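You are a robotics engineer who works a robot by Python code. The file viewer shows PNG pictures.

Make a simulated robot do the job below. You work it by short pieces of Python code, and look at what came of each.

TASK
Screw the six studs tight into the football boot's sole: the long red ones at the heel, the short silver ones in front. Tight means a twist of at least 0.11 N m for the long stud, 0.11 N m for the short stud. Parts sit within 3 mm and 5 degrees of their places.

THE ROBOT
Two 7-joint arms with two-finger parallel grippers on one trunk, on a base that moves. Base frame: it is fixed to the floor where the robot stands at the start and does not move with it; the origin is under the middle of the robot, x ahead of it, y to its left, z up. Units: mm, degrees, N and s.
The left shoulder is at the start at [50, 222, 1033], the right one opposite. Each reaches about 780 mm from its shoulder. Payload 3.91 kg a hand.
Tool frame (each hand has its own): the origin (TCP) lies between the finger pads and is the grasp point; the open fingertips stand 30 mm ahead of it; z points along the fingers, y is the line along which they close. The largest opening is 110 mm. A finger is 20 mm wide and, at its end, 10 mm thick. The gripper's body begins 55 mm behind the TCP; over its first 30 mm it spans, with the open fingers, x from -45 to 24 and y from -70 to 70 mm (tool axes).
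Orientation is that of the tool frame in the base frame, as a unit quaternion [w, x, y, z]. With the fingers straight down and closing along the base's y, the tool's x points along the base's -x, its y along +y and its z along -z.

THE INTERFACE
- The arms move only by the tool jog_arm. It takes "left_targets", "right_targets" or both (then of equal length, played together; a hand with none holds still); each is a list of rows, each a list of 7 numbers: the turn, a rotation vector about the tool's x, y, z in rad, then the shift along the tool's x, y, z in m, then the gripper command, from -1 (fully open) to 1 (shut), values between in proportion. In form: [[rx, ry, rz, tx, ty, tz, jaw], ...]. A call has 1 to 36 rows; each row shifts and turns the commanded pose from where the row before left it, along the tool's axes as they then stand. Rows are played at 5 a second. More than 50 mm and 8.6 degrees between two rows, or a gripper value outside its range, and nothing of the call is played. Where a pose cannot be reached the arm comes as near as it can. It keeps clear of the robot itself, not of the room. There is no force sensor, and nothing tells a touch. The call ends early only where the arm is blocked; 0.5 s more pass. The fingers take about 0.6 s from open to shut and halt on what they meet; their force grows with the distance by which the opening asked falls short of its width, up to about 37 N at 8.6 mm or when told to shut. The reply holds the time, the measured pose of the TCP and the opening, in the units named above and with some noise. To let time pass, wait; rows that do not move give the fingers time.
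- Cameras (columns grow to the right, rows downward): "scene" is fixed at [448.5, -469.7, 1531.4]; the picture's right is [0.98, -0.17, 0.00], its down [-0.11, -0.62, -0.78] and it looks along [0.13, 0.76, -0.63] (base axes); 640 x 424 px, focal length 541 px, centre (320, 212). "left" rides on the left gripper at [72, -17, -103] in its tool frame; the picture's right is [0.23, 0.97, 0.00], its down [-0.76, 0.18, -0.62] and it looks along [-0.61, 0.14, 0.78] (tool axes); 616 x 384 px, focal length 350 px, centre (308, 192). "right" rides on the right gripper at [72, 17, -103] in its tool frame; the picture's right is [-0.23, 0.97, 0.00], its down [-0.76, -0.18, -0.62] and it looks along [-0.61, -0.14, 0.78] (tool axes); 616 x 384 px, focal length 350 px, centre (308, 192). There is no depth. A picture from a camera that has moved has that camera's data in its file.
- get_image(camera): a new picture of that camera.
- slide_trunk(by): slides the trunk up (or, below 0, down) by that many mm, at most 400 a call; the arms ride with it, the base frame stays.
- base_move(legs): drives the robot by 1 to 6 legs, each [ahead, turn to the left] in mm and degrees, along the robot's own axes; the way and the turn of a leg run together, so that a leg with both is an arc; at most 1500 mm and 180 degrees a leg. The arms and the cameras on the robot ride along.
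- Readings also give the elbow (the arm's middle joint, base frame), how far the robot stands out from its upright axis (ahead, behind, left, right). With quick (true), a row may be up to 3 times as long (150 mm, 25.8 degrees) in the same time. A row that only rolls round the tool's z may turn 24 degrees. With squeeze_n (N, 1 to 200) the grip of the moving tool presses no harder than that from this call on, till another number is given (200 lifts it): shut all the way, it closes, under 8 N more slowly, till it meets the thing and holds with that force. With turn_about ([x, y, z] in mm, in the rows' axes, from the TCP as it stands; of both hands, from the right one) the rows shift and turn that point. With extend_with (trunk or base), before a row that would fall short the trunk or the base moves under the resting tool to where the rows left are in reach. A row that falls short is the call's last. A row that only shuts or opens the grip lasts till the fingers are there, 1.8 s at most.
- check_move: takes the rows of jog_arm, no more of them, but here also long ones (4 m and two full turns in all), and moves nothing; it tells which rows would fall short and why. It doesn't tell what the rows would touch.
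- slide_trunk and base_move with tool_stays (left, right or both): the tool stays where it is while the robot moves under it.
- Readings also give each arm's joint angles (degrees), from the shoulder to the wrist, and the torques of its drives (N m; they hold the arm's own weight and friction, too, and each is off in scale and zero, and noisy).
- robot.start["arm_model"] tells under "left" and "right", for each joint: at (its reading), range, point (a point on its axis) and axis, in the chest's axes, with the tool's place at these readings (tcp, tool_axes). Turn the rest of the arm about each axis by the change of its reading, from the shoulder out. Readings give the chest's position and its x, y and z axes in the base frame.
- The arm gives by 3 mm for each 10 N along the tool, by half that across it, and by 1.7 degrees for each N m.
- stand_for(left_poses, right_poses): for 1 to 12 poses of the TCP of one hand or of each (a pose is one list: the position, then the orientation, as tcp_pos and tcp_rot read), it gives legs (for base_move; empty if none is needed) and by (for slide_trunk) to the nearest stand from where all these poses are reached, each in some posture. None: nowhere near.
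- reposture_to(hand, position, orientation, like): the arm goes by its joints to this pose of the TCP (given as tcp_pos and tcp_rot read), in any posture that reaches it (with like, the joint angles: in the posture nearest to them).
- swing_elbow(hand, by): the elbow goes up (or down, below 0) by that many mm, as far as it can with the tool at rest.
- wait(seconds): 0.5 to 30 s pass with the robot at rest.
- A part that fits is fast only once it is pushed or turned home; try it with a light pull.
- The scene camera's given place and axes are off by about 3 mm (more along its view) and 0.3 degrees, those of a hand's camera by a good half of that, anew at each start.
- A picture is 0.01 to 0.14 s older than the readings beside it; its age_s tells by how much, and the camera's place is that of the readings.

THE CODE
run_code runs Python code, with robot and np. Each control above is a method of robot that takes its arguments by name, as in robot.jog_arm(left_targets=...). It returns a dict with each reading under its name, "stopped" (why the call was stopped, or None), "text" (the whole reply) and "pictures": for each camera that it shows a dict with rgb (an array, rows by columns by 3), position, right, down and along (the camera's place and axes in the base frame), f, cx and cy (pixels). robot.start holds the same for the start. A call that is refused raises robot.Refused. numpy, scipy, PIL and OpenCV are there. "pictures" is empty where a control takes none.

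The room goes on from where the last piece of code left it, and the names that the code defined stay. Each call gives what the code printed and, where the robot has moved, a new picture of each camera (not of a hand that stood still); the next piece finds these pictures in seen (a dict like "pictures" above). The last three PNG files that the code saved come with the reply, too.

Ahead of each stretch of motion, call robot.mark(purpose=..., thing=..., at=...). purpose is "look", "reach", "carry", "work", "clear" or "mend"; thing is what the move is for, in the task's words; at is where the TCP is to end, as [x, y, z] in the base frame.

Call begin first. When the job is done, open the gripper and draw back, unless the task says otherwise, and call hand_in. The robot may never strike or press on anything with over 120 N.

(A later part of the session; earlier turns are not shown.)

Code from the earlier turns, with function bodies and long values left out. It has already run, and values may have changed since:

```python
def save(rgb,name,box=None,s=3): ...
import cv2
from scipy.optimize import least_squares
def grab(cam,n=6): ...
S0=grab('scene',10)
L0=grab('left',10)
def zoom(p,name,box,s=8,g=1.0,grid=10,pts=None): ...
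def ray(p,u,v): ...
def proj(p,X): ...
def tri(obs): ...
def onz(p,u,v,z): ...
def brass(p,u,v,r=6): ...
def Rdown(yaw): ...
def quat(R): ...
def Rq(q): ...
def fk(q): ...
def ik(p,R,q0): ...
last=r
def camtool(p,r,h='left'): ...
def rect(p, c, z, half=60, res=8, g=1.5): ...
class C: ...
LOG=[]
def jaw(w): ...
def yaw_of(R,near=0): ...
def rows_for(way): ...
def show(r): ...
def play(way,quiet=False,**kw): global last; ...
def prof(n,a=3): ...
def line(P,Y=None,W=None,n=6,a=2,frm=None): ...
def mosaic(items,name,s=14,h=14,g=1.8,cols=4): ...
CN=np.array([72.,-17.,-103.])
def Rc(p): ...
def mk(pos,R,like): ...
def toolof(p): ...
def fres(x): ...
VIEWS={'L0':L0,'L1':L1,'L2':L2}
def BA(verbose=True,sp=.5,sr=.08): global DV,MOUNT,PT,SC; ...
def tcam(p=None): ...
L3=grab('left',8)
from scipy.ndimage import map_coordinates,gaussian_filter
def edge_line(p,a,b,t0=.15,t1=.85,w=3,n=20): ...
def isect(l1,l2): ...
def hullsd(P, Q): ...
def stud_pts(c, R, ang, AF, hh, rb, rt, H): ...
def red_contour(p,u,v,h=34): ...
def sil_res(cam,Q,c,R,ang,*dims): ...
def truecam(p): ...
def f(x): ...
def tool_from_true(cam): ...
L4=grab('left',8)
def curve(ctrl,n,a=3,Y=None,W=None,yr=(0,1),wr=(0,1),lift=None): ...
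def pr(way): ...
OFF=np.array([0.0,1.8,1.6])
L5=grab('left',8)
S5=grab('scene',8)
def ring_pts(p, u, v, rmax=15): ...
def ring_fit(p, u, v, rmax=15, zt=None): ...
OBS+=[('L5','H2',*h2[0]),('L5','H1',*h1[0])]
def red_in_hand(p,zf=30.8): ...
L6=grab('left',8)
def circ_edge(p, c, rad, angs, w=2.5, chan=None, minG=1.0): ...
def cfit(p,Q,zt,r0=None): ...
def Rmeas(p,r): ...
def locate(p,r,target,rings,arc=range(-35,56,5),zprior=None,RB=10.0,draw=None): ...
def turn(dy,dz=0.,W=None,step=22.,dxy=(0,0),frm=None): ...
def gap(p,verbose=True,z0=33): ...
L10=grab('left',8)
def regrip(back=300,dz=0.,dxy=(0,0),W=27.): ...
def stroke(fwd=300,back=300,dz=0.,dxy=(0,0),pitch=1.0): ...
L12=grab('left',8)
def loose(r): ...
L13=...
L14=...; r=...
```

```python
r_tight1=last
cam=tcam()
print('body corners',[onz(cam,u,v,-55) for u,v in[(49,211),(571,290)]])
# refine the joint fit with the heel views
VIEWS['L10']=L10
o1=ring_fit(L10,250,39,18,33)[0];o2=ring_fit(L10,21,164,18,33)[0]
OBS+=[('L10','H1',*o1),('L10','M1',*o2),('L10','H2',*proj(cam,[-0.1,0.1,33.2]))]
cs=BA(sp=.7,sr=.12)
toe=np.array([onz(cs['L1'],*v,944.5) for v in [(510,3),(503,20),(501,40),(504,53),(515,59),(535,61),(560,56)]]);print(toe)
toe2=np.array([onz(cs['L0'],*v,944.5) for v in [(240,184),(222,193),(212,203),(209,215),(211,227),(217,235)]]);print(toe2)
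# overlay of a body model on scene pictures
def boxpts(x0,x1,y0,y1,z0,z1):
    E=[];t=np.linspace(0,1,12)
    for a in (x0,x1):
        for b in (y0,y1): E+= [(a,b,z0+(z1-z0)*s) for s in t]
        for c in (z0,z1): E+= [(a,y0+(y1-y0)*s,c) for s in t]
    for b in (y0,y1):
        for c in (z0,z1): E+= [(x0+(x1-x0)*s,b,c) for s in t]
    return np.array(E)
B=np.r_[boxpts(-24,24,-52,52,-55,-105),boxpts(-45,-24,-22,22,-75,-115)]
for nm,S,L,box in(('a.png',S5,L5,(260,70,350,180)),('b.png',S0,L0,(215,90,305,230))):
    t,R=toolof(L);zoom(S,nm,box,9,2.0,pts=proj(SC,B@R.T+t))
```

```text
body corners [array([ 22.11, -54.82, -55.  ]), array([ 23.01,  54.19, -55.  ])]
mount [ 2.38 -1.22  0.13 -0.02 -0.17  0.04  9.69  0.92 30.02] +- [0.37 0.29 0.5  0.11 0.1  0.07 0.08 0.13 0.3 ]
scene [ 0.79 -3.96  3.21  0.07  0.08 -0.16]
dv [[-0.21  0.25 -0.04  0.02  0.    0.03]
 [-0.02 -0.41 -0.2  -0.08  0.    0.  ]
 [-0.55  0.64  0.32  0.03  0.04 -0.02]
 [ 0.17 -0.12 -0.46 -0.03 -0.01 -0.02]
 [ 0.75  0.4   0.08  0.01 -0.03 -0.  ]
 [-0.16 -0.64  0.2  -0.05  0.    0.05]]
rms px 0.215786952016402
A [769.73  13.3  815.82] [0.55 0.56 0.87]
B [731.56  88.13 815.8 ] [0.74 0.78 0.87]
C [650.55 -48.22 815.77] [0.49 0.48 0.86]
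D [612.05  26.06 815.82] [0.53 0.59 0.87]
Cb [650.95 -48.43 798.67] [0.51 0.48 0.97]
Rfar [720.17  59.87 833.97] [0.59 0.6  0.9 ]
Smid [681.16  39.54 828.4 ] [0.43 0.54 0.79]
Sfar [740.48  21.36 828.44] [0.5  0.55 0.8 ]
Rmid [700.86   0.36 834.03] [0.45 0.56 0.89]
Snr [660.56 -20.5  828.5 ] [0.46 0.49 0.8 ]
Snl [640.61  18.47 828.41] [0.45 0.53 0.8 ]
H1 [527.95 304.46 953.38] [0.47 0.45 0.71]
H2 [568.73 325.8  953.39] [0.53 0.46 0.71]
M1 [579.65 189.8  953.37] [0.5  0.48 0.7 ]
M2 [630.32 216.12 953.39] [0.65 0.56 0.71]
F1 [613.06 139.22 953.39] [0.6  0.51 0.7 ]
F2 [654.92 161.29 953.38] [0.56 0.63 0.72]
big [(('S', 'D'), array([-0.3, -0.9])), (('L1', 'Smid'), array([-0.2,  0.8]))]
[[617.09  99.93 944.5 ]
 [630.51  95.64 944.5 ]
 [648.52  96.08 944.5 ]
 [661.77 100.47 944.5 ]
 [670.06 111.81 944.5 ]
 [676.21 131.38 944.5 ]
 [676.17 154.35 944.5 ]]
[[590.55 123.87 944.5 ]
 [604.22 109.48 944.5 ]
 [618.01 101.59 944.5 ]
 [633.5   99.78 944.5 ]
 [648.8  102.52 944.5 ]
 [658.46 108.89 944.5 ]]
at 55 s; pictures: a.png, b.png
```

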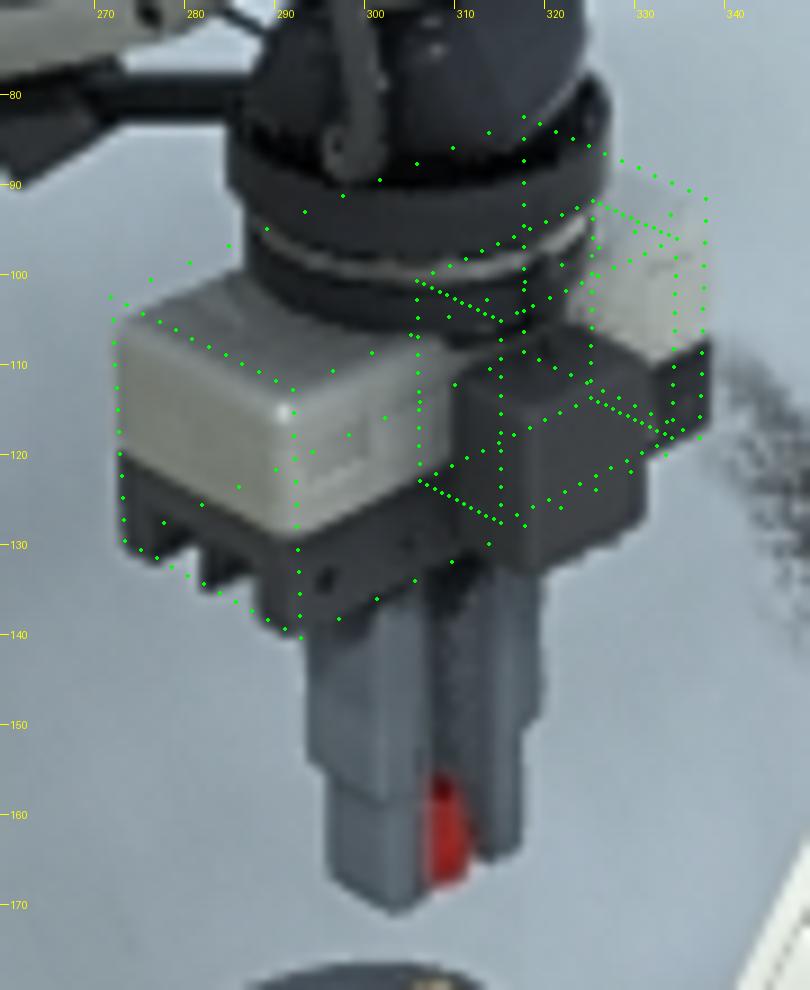

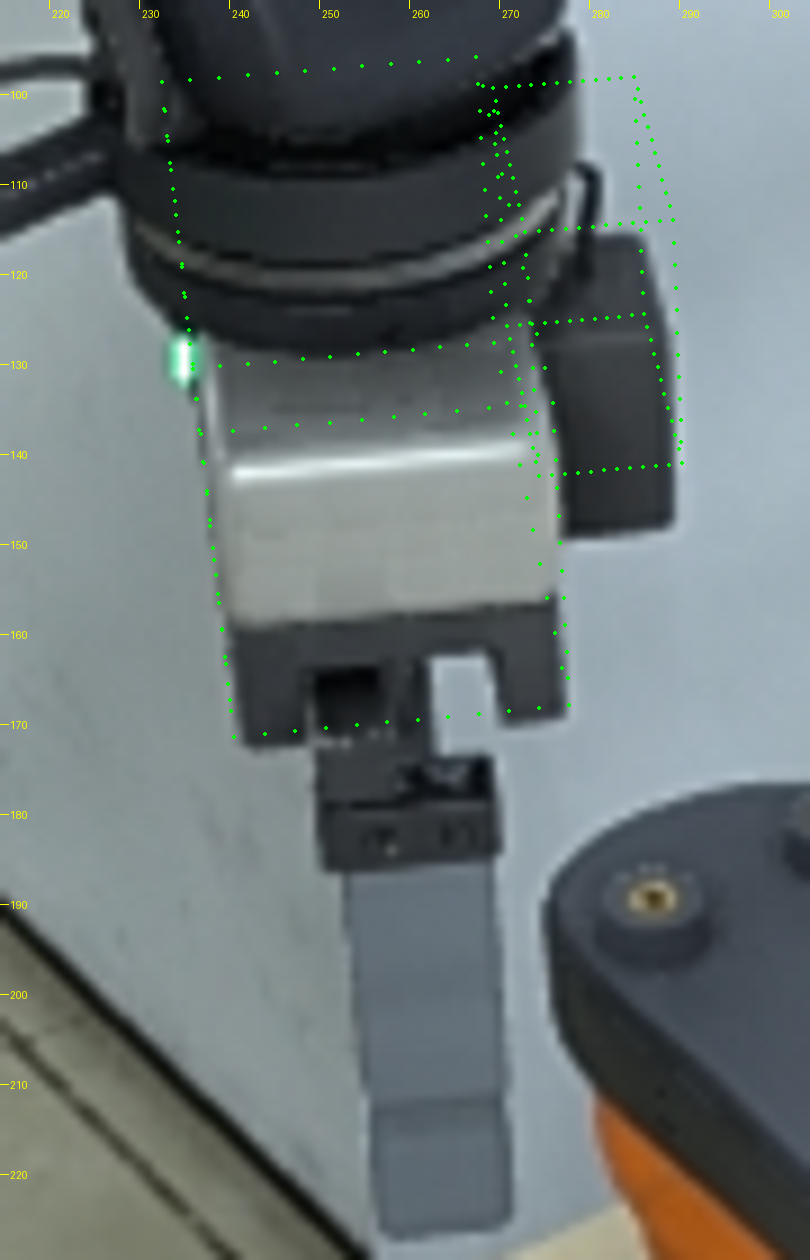

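```python
TOE=np.array([(590,122),(604,105),(617,96),(631,92.5),(649,93),(663,98.5),(673.5,110),(680,131),(680,155)],float)
def clearance(way):
    # smallest distance of the hand to the boot (sole, bosses, studs) and to the card along a way
    B=np.r_[boxpts(-24,24,-55,55,-55,-100),boxpts(-45,-24,-16,16,-62,-100),boxpts(55,100,-40,5,-85,-130),boxpts(-10,10,-30,30,-55,30),[(0,0,37)]]
    poly=np.r_[TOE,[(660,215),(600,300),(575,350),(520,340),(508,300),(555,190)]].astype(np.float32)
    out=[]
    for P,Y,W in way:
        X=B@Rdown(Y).T+P-OFF;lo=X[X[:,2]<975]
        db=min([max(-cv2.pointPolygonTest(poly,(float(x),float(y)),True),z-954,885-z) for x,y,z in lo]) if len(lo) else 99
        n=X[:,0]*.887+X[:,1]*.46;dc=(((709+(X[:,2]-800)*.62)-n)*.85).min()
        out.append((round(db),round(dc)))
    return out
TOFF=np.array([-0.4,1.4,0])
def release_and_fetch(k,yaw,zstop=850.6,n=17):
    T=np.r_[PT[k][:2],0]+TOFF+[0,0,zstop];p=C.p.copy()
    way=[(p,C.yaw,30.)]
    w0=C.w;C.w=30.
    top=1040
    hor=T[:2]-p[:2];u=hor/np.linalg.norm(hor)
    way+=curve([[*p[:2],1015],[*p[:2],top],[*(p[:2]+hor*.5),top],[*T[:2],top],[*T[:2],960],[*T[:2],900],T],n=n,a=4,Y=yaw,W=32.,yr=(.15,.7))
    C.w=w0
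    return way
way=release_and_fetch('Rfar',-33,n=19);pr(way);print(clearance(way))
```

```text
[569.9 326.5 987.2] -115.0 30.0 | step 0.0 0.0
[569.9 326.5 991.6] -115.0 30.1 | step 4.5 0.0
[ 570.   326.3 1003.5] -115.0 30.2 | step 11.9 0.0
[ 572.3  322.1 1022. ] -114.4 30.3 | step 19.1 0.6
[ 583.6  302.2 1034.3] -109.1 30.4 | step 26.1 5.3
[ 600.3  272.6 1038.4] -102.1 30.5 | step 34.1 7.0
[ 617.1  242.9 1039.7] -93.7 30.6 | step 34.2 8.4
[ 633.9  213.2 1040. ] -84.5 30.7 | step 34.2 9.3
[ 650.7  183.4 1040. ] -74.7 30.8 | step 34.2 9.7
[ 667.6  153.7 1039.6] -65.0 30.9 | step 34.2 9.8
[ 684.3  124.  1037.7] -55.6 31.1 | step 34.2 9.4
[ 700.9   94.7 1031.8] -47.1 31.2 | step 34.1 8.5
[ 714.7   70.2 1013.7] -39.8 31.3 | step 33.5 7.3
[719.5  61.7 981.3] -34.3 31.4 | step 33.7 5.6
[719.8  61.3 947.2] -33.0 31.5 | step 34.2 1.3
[719.8  61.3 913. ] -33.0 31.6 | step 34.2 0.0
[719.8  61.3 886.3] -33.0 31.7 | step 26.7 0.0
[719.8  61.3 866.9] -33.0 31.8 | step 19.3 0.0
[719.8  61.3 855.1] -33.0 31.9 | step 11.9 0.0
[719.8  61.3 850.6] -33.0 32.0 | step 4.5 0.0
[(-5, 106), (-1, 108), (11, 114), (99, 124), (99, 128), (99, 128), (99, 127), (99, 125), (99, 124), (99, 124), (99, 121), (99, 117), (99, 106), (56, 89), (56, 71), (21, 53), (21, 39), (21, 29), (21, 23), (21, 20)]
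at 55 s; pictures: none, as the robot has not moved
```

```python
robot.mark(purpose='reach',thing='second long red stud',at=[720,60,847])
r=play(way,quick=True)
L15=grab('left',8)
def occluded(uv,w=32):
    u,v=uv[...,0],uv[...,1]
    return (v>203+(u-49)*.152)|((u>190)&(u<282)&(v>100)&(u>255-(v-100)*.55))|((u>335)&(v>120)&(u<385+(v-120)*.42))|(u<6)|(u>609)|(v<6)
def tray_fit(p,r,draw=None):
    R=Rmeas(p,r);t0=(toolof(p)[0]+np.array(r['left_tcp_pos']))/2;t=t0.copy();cam=tcam(p)
    dz=PT['C']-PT['Cb']
    E=[(PT['A'],PT['B']),(PT['B'],PT['D']),(PT['D'],PT['C']),(PT['C'],PT['A'])]
    cpos=t+R@(CN+MOUNT[:3]);cen=(PT['A']+PT['D'])/2
    for a,b in list(E):
        nrm=np.cross(b-a,[0,0,1.]);nrm*=np.sign(nrm@(a-cen))/np.linalg.norm(nrm)
        if nrm@(cpos-a)>25: E.append((a-[0,0,dz[2]],b-[0,0,dz[2]]))
    for w in(4,2):
        D=[]
        for a,b in E:
            X=a+(b-a)*np.linspace(.06,.94,16)[:,None];q=proj(cam,(X-t)@R);d=q[-1]-q[0];d/=np.linalg.norm(d);n=np.array([-d[1],d[0]]);ss=np.arange(-w,w+.01,.1)
            for Xi,qi in zip(X,q):
                if occluded(qi): continue
                G=sum(np.gradient(np.mean([map_coordinates(p['rgb'][...,c],[qi[1]+ss*n[1]+k*d[1],qi[0]+ss*n[0]+k*d[0]],order=1) for k in(-2,-1,0,1,2)],0))**2 for c in range(3))
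                G=np.convolve(G,np.ones(9)/9,'same');i=np.argmax(G)
                if 2<i<len(ss)-3 and np.sqrt(G[i])>.35: D.append((Xi,qi+n*ss[i],n))
        X,Q,N=[np.array(z) for z in zip(*D)]
        s=least_squares(lambda t:np.r_[((proj(cam,(X-t)@R)-Q)*N).sum(1)/.4/np.sqrt(len(X)/12),(t-t0)/.7],t,loss='soft_l1');t=s.x
    if draw: zoom(p,draw,(60,0,560,290),3,1.6,grid=20,pts=Q)
    print('tool by tray',t,'by readings',t0,'cmd-true',C.p-t,'n',len(X))
    return t,R
t,R=tray_fit(L3,LOG[1][3]);print(R.T@([*PT['Rmid'][:2],PT['A'][2]]-t))
t,R=tray_fit(L15,r,'b.png');ft=R.T@([*PT['Rfar'][:2],PT['A'][2]]-t);print('foot in tool',ft)
print(red_in_hand(L15,ft[2]))
zoom(L15,'a.png',(255,90,385,210),8,1.7)
```

```text
t 59.3 stop None cmd [719.77  61.27 850.6 ] -33.0 | tcp [719.0, 60.4, 850.6] yaw -32.9 z-axis [-0.0014, 0.0025] w 31.3
   q [88.9, 46.4, -109.2, 69.9, -83.5, 71.2, 14.9] tau [15.0, 1.95, 4.26, -0.31, -0.07, -0.16, 0.02] chest [96.6, -21.6, 1143.6]
tool by tray [701.83  -0.15 846.65] by readings [700.62  -0.38 847.66] cmd-true [17.94 61.42  3.95] n 56
[-0.37  0.83 30.84]
tool by tray [719.89  60.85 849.99] by readings [718.75  60.93 850.65] cmd-true [-0.12  0.42  0.61] n 53
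foot in tool [ 0.87  0.68 34.17]
(array([ 0.96,  0.01, -0.25,  0.  ]), np.float64(0.14612005448531526))
at 59 s; pictures: scene, left, b.png, a.png
```

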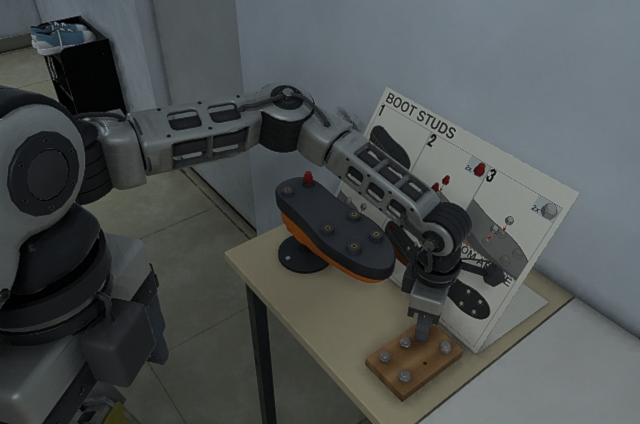

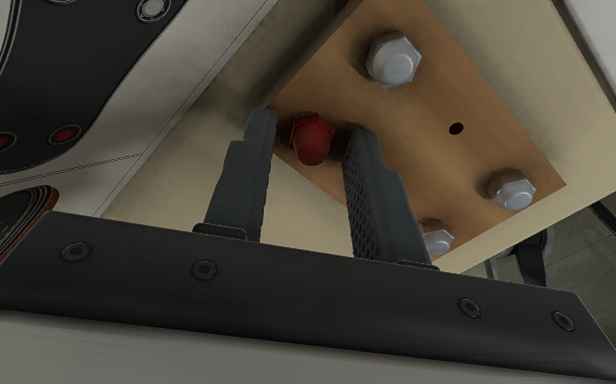

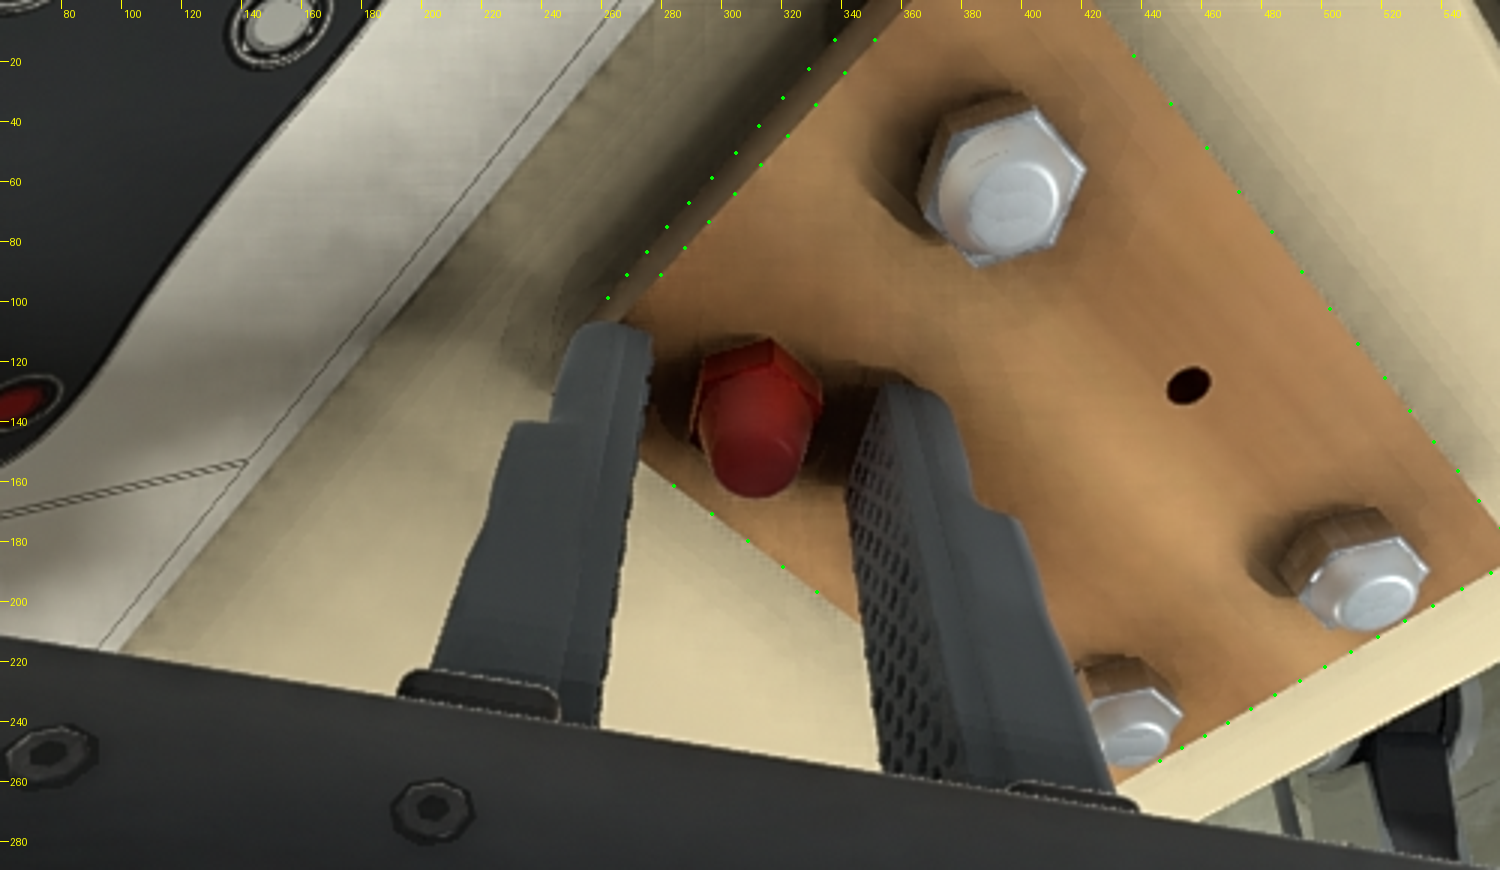

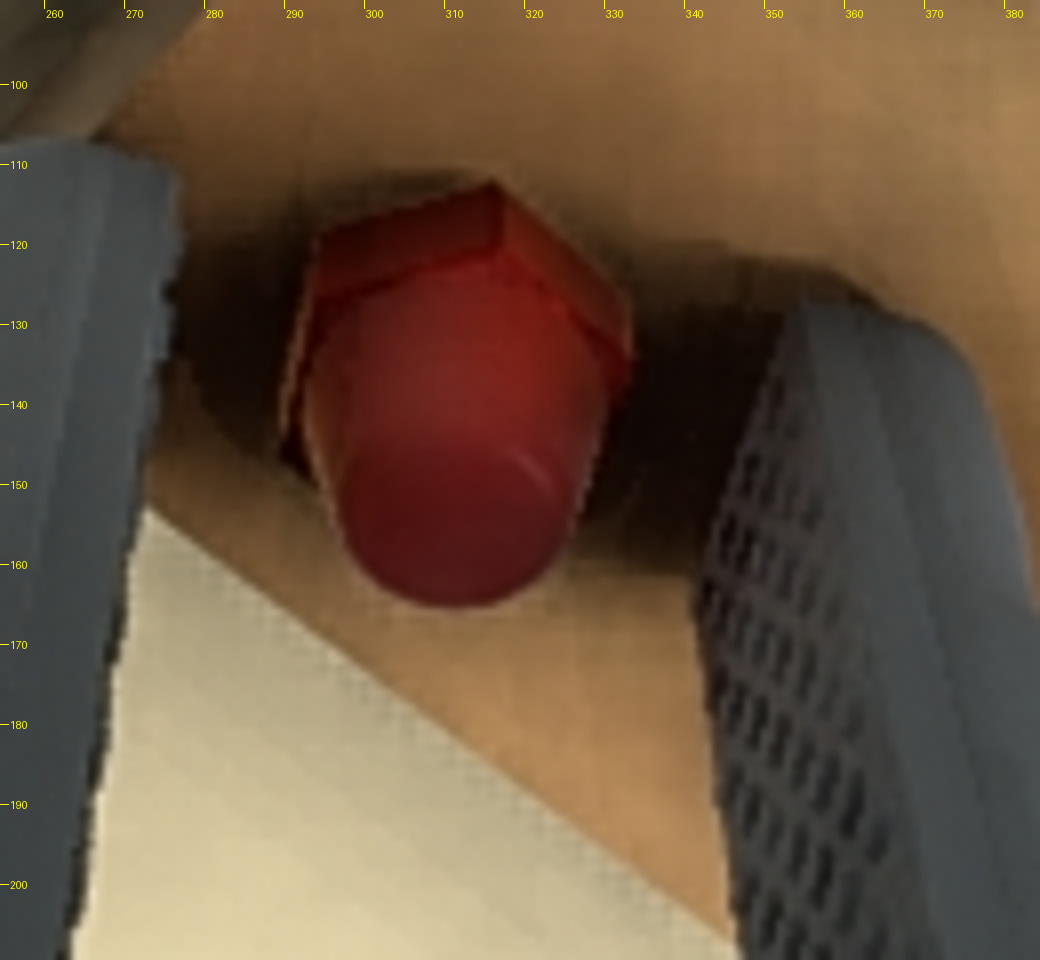

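```python
def grasp(d):
    P=C.p+Rdown(C.yaw)@np.array(d);y=C.yaw
    return play([(C.p+(P-C.p)*.6,y,28),(P,y,24),(P,y,20.5),(P,y,0)])
r=grasp([0.93,0.0,3.1])
L16=grab('left',8);t,R=tray_fit(L16,r);ft=R.T@([*PT['Rfar'][:2],PT['A'][2]]-t);print('foot in tool',ft)
print(red_in_hand(L16,ft[2]))
zoom(L16,'a.png',(255,90,385,210),8,1.7)
def carry(k,yaw,n=20):
    p=C.p.copy();tgt=PT[k]+[0,0,63]+np.array([1.3,1.3,1.4]);hor=tgt[:2]-p[:2]
    return curve([p+[0,0,60],p+[0,0,170],[*(p[:2]+hor*.25),1037],[*(p[:2]+hor*.85),1037],tgt],n=n,a=4,Y=yaw,yr=(.25,1))
way=carry('H1',126,n=19);pr(way);print(clearance(way));print(robot.check_move(left_targets=rows_for(way))['text'])
```

```text
t 60.5 stop None cmd [720.55  60.77 847.5 ] -33.0 | tcp [720.3, 59.7, 848.0] yaw -32.8 z-axis [-0.0033, 0.003] w 15.5
   q [88.5, 45.9, -109.1, 69.0, -83.5, 70.9, 14.6] tau [14.28, 1.09, 4.29, -0.92, -0.01, -0.16, -0.04] chest [96.6, -21.6, 1143.6]
tool by tray [721.69  59.72 847.14] by readings [720.99  59.38 847.39] cmd-true [-1.14  1.05  0.36] n 54
foot in tool [-1.25  0.72 31.33]
(array([-1.32,  0.26,  0.14, -0.3 ]), np.float64(0.28087763436638596))
[720.5  60.8 851.6] -33.0 0.0 | step 4.1 0.0
[720.5  60.8 862.6] -33.0 0.0 | step 11.0 0.0
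[720.5  60.8 880.4] -33.0 0.0 | step 17.8 0.0
[720.3  61.1 905. ] -33.0 0.0 | step 24.7 0.0
[719.3  62.3 936.5] -31.5 0.0 | step 31.5 1.5
[717.   65.3 967.7] -24.3 0.0 | step 31.5 7.2
[711.3  72.6 997.7] -15.1 0.0 | step 31.4 9.2
[ 698.1   89.5 1020.1] -4.3 0.0 | step 31.0 10.8
[ 679.7  113.1 1029.4] 7.7 0.0 | step 31.4 12.1
[ 660.4  137.8 1032.9] 20.7 0.0 | step 31.5 13.0
[ 641.1  162.6 1034.6] 34.3 0.0 | step 31.5 13.6
[ 621.7  187.4 1035.3] 48.2 0.0 | step 31.5 13.9
[ 602.3  212.2 1035.1] 62.1 0.0 | step 31.5 13.9
[ 582.9  237.  1033.7] 75.6 0.0 | step 31.5 13.5
[ 563.6  261.7 1030.8] 88.4 0.0 | step 31.5 12.8
[ 548.7  280.9 1026.9] 100.2 0.0 | step 24.6 11.8
[ 538.   294.5 1022.7] 110.6 0.0 | step 17.8 10.4
[ 531.6  302.7 1019.3] 119.3 0.0 | step 11.0 8.7
[ 529.3  305.8 1017.8] 126.0 0.0 | step 4.1 6.7
[(22, 21), (22, 26), (22, 36), (22, 49), (55, 66), (49, 84), (37, 101), (99, 112), (99, 120), (99, 130), (99, 139), (99, 148), (99, 152), (99, 153), (99, 155), (99, 156), (99, 157), (99, 157), (99, 156)]
every row is in reach
at 61 s; pictures: scene, left, a.png
```

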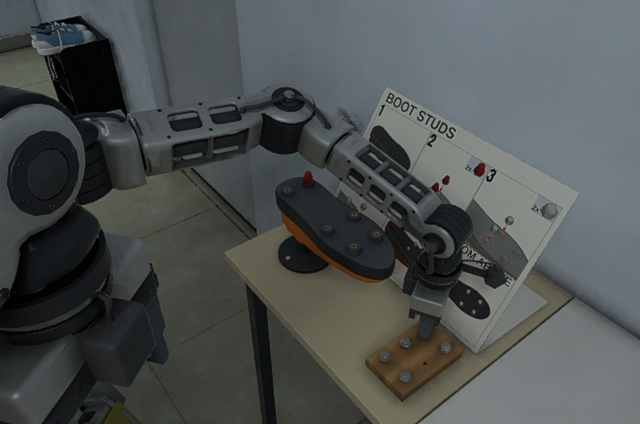

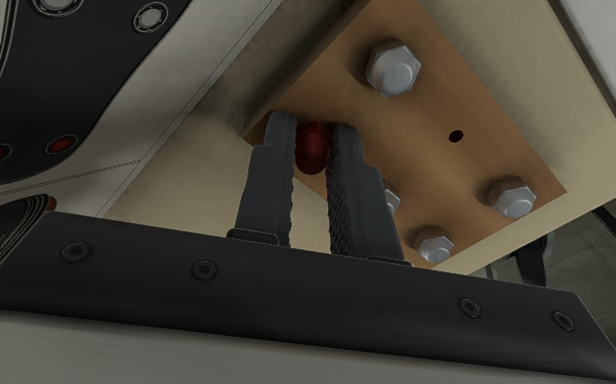

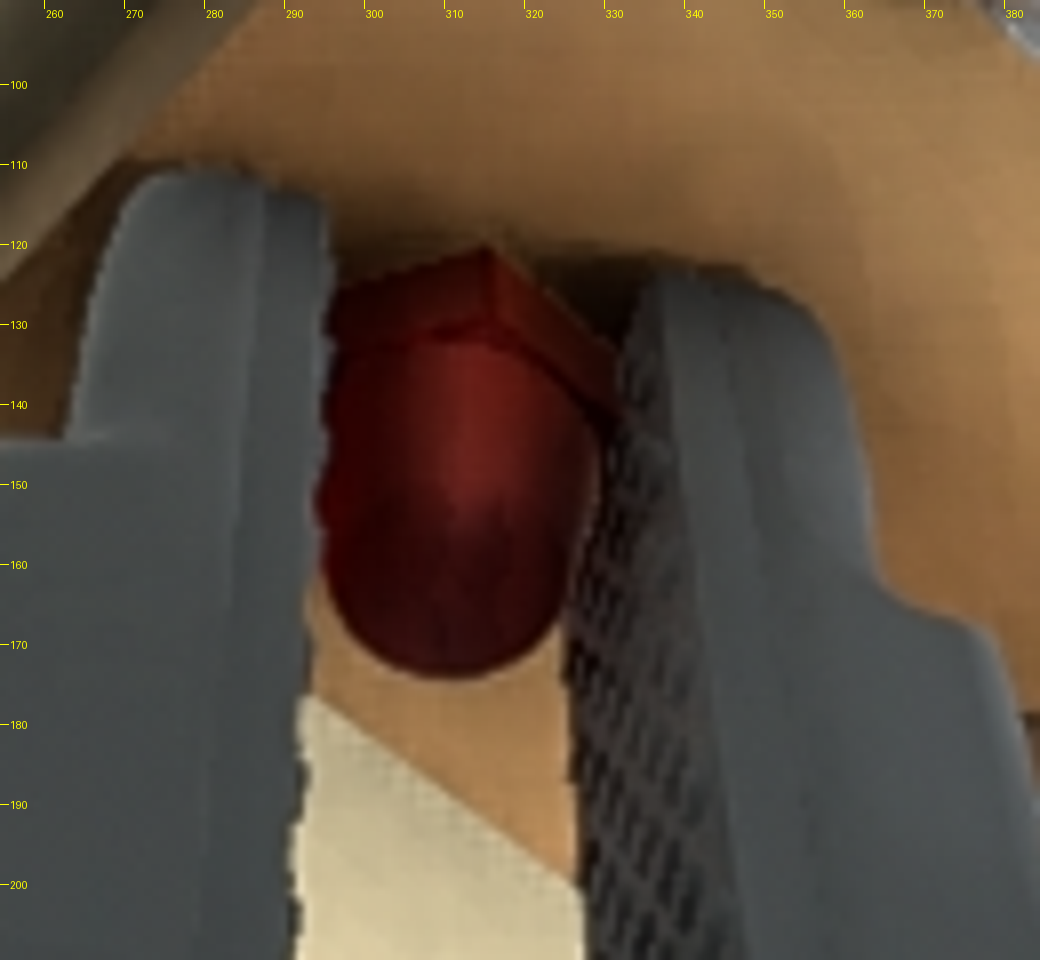

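```python
robot.mark(purpose='carry',thing='second long red stud to the heel',at=[528,304,988])
r=play(way,quick=True)
L17=grab('left',8)
h=locate(L17,r,'H1',['H1'],arc=None,draw='b.png')
def apex(p,zf):
    l1=edge_line(p,(297,125),(315,119.7),.15,.9,3,10);l2=edge_line(p,(316,119.7),(332,132),.1,.8,3,10)
    ap=isect(l1,l2);c=onz(tcam(),*ap,zf)-[17/np.sqrt(3),0,0];print('apex',ap,'centre',c);return c
apex(L4,30.8);apex(L5,30.8);apex(L16,31.3);apex(L17,31.3)
zoom(L17,'a.png',(255,70,385,190),8,1.9)
```

```text
t 65.0 stop None cmd [ 529.25  305.76 1017.78] 126.0 | tcp [528.2, 305.5, 1017.1] yaw 126.3 z-axis [0.0, 0.0] w 15.5
   q [105.5, 108.3, -88.5, 118.8, -86.3, 106.6, 162.3] tau [2.69, -2.0, 4.19, -0.06, -0.1, -0.14, 0.03] chest [96.6, -21.6, 1143.6]
socket in tool [-0.77 -0.82 63.2 ] by readings [-0.43 -0.71 63.21] n [48] res 0.66
apex [315.08 119.18] centre [-0.74 -0.18 30.8 ]
apex [316.42 119.57] centre [-0.79  0.41 30.8 ]
apex [315.31 120.24] centre [-1.44  0.1  31.3 ]
apex [316.69 120.58] centre [-1.47  0.71 31.3 ]
at 65 s; pictures: scene, left, b.png, a.png
```

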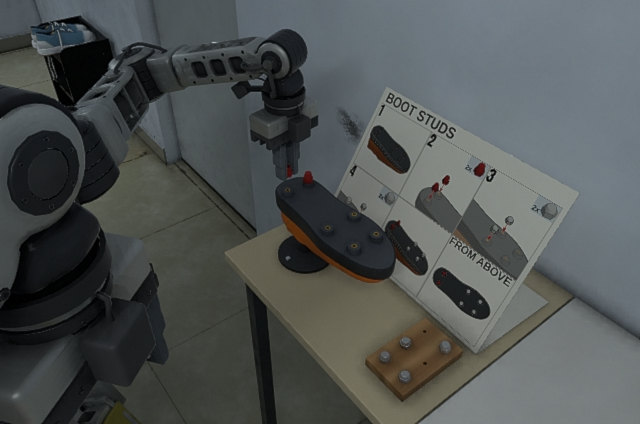

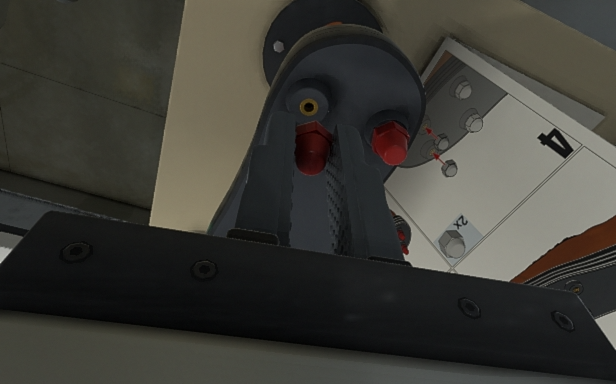

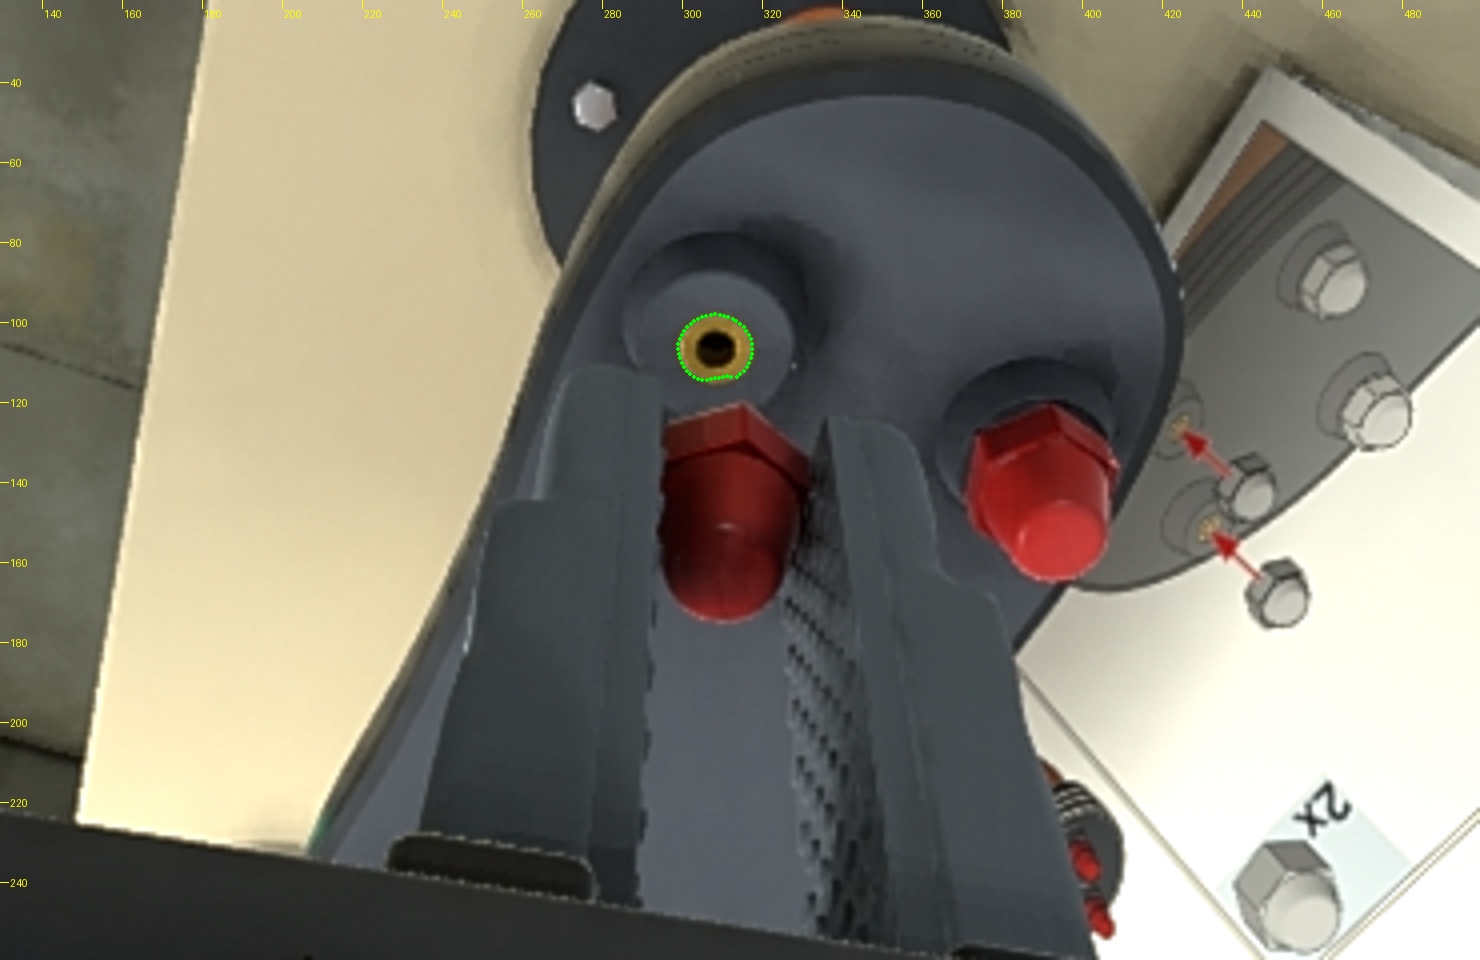

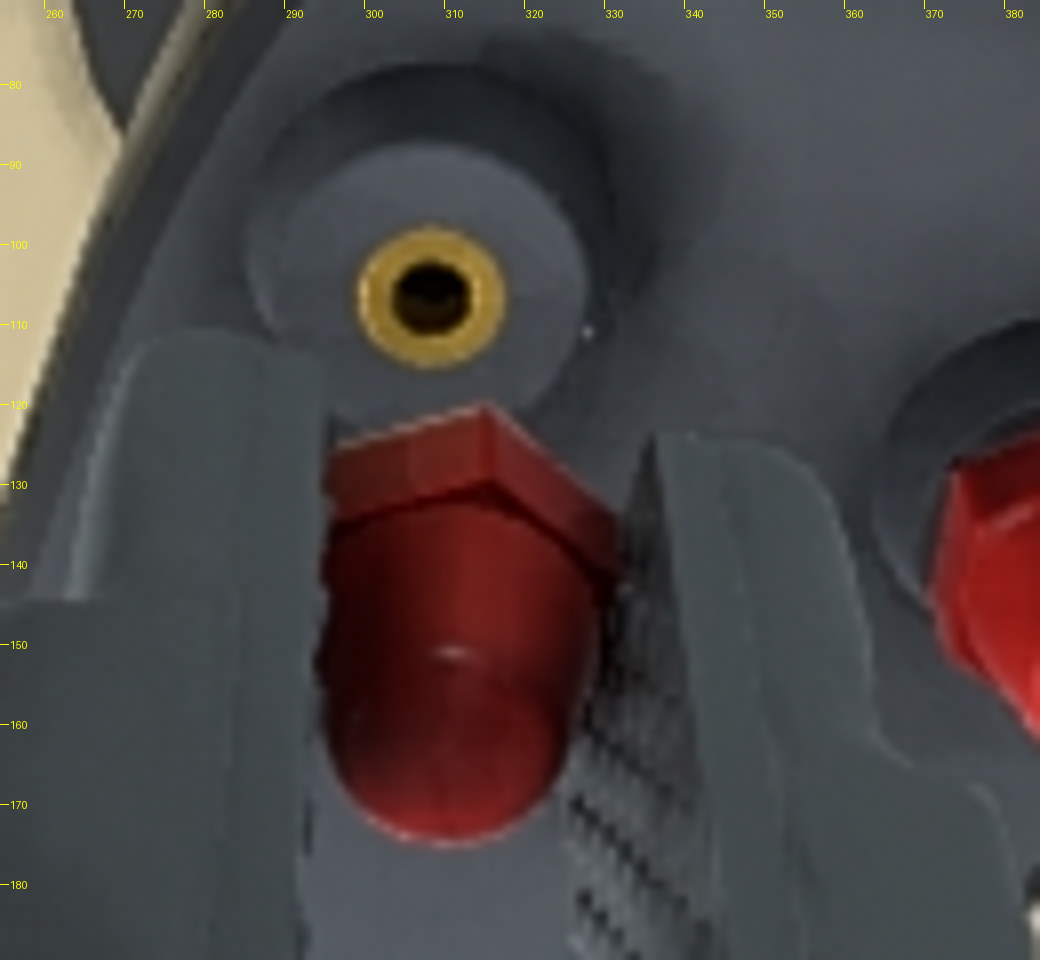

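```python
c=ring_fit(L17,308.4,106.6,12,63.2);h=onz(tcam(),*c[0],63.2);print(c,h)
STUD=np.array([-1.2,0.15,31.3])
d=Rdown(C.yaw)@(h-STUD-[0,0,7.0]);print(d)
r=play(line(C.p+d,Y=129,n=4,a=1))
L18=grab('left',8)
def rim(p,r,target,zprior=None,arc=range(-35,56,5),extra=None):
    # socket in the tool frame from the boss's rim, at the height given by the readings or a prior
    R=Rmeas(p,r);t=(toolof(p)[0]+np.array(r['left_tcp_pos']))/2;h=R.T@(PT[target]-t);print('by readings',h)
    if zprior is not None: h[2]=zprior
    for w in(4,2):
        Q=circ_edge(p,h,10,arc,w=w,minG=.6);XY=np.array([onz(tcam(),a,b,h[2])[:2] for a,b in Q])
        s=least_squares(lambda x:np.linalg.norm(XY-x,axis=1)-10,h[:2],loss='soft_l1',f_scale=.05);h[:2]=s.x
    print('by rim',h,'n',len(Q),'res %.2f'%np.std(s.fun));return h,Q
rim(L6,LOG[4][3],'H2',38.3)
h,Q=rim(L18,r,'H1',38.3)
zoom(L18,'a.png',(255,80,445,210),7,1.9,pts=Q)
```

```text
(array([308.34, 106.89]), np.float64(4.668748402377443), np.float64(0.030436908056374133)) [-0.86 -0.78 63.2 ]
[ -0.95  -0.27 -24.9 ]
t 66.1 stop None cmd [528.31 305.49 992.88] 129.0 | tcp [528.1, 302.2, 993.2] yaw 128.8 z-axis [-0.0027, -0.0009] w 15.5
   q [101.1, 109.6, -90.3, 119.9, -88.1, 100.7, 164.6] tau [2.91, -0.34, 4.62, 0.16, -0.04, -0.12, -0.08] chest [96.8, -21.4, 1145.1]
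by readings [-0.48  0.3  39.23]
by rim [-1.   -0.37 38.3 ] n 19 res 0.04
by readings [ 0.66  1.02 39.09]
by rim [-0.16  0.49 38.3 ] n 19 res 0.04
at 66 s; pictures: scene, left, a.png
```

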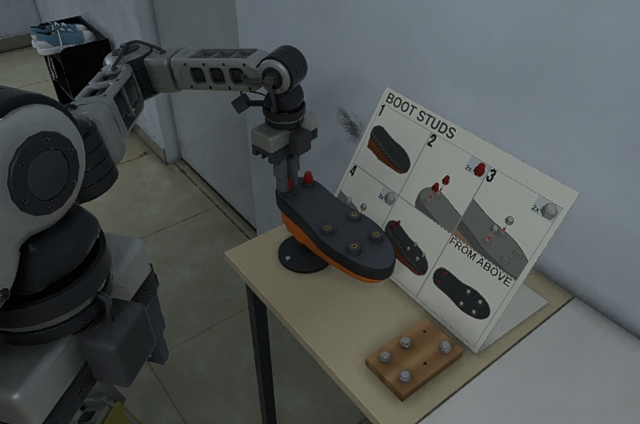

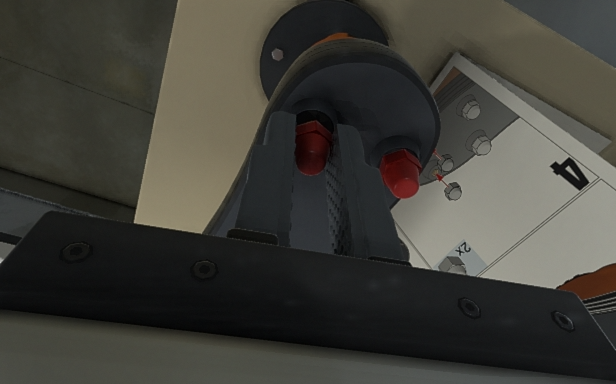

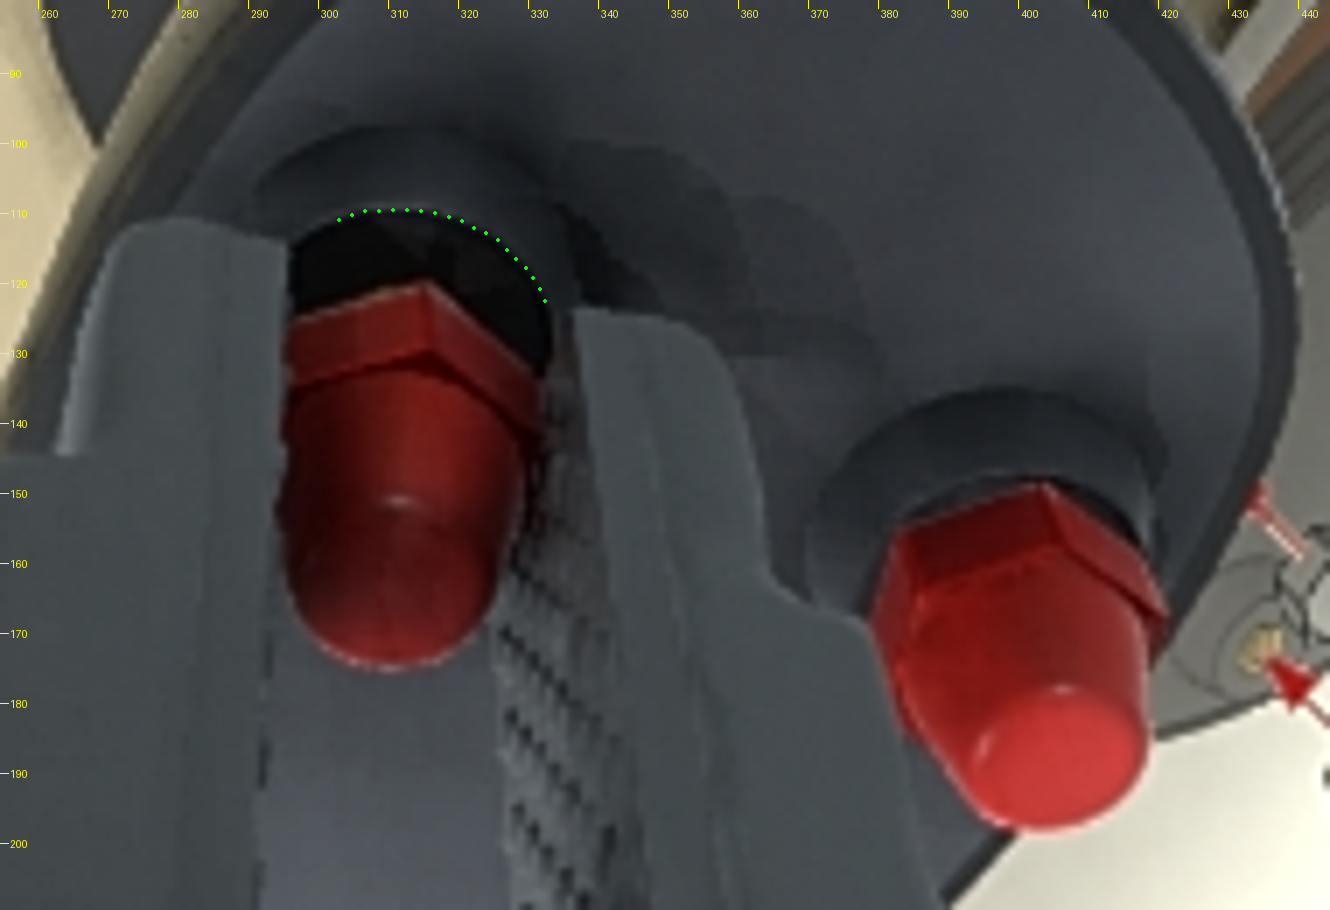

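```python
def setin(dx,dy,down):
    P=C.p+Rdown(C.yaw)@np.array([dx,dy,0]);y=C.yaw
    return play([(P-[0,0,down*s],y,0) for s in(.08,.35,.65,.88,1)])
robot.mark(purpose='work',thing='screw in the second long stud',at=[528,304,985])
r=setin(0.8,0.35,5.5)
L19=grab('left',8);gap(L19,z0=34.3);h,Q=rim(L19,r,'H1',34.5)
zoom(L19,'a.png',(255,80,445,210),7,1.9,pts=Q)
```

```text
t 67.2 stop None cmd [528.08 306.33 987.38] 129.0 | tcp [526.4, 304.5, 988.3] yaw 128.8 z-axis [0.0, 0.0] w 15.5
   q [100.7, 110.0, -90.8, 120.1, -88.5, 99.8, 164.2] tau [1.28, -0.86, 2.7, -0.1, 0.09, -0.19, -0.06] chest [96.7, -21.6, 1145.2]
apex [315.22 120.44] centre [-1.3   0.01] gap 3.31 n 22 res 0.09
by readings [-1.16  0.83 34.4 ]
by rim [-1.47  0.25 34.5 ] n 19 res 0.07
at 67 s; pictures: scene, left, a.png
```

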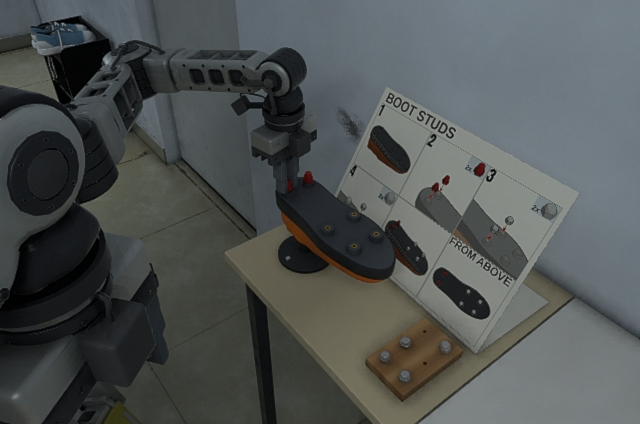

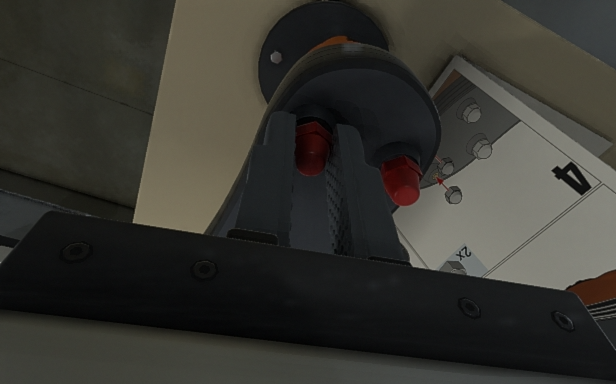

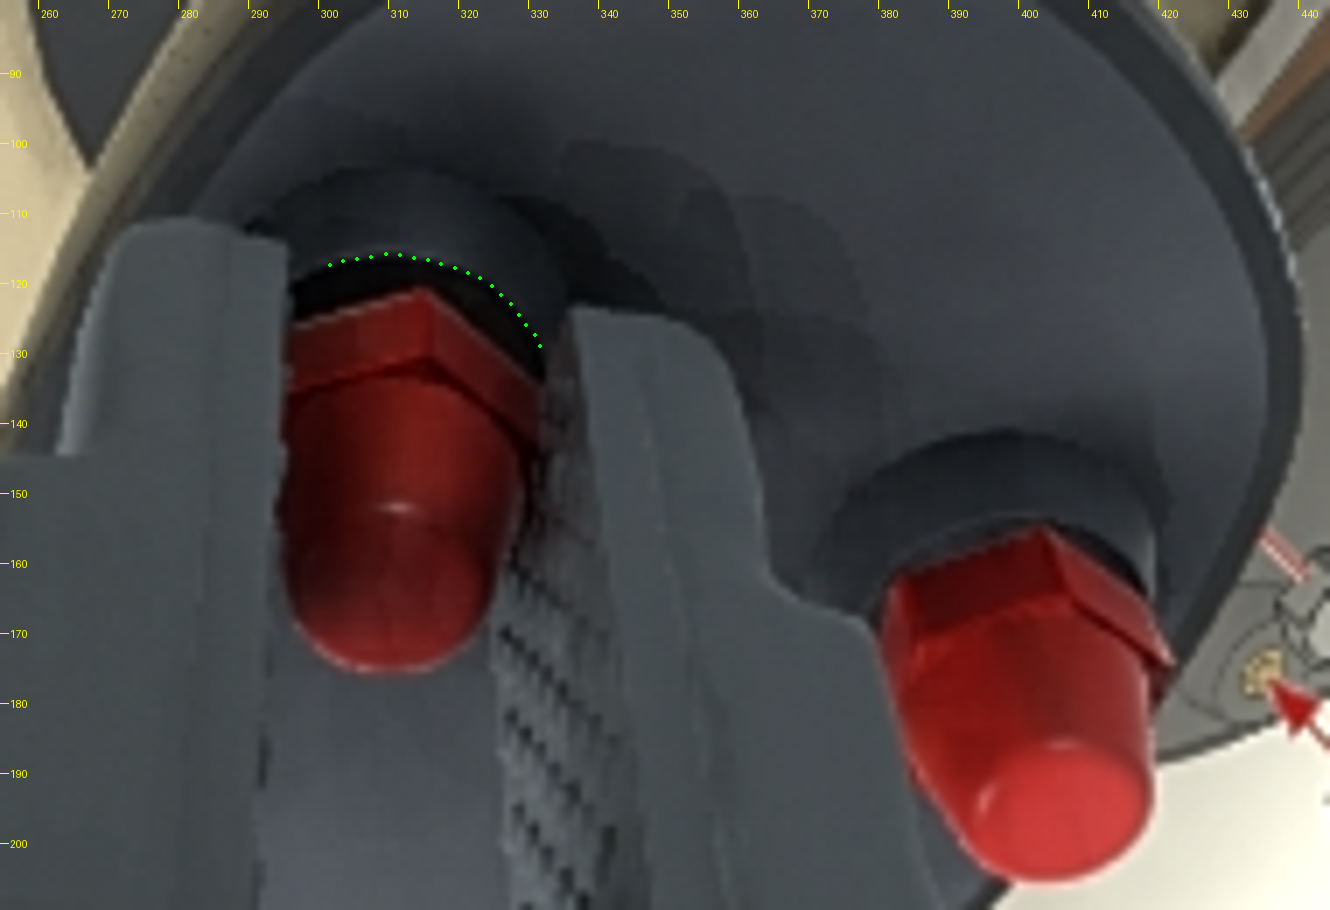

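```python
def first_stroke(ecc,ang=330):
    e=np.array([ecc[0],ecc[1],0]);C.axis=C.p+Rdown(C.yaw)@e
    return [(P+Rdown(C.yaw)@e-Rdown(Y)@e,Y,W) for P,Y,W in turn(-ang,-ang/360*.8,step=23)]
r=play(first_stroke((-1.4,0.1)),quick=True)
L20=grab('left',8);gap(L20,z0=33.4)
zoom(L20,'a.png',(255,90,385,210),8,1.9)
```

```text
t 70.8 stop None cmd [527.69 305.71 986.65] -201.0 | tcp [526.8, 304.9, 988.0] yaw -201.1 z-axis [0.0016, -0.0023] w 15.5
   q [100.0, 110.1, -90.3, 120.1, -88.2, 99.5, -165.7] tau [1.43, 0.25, 3.57, -0.64, -0.2, 0.02, -0.03] chest [96.7, -21.4, 1143.7]
apex [313.56 121.12] centre [-1.76 -0.59] gap 3.46 n 22 res 0.23
at 71 s; pictures: scene, left, a.png
```

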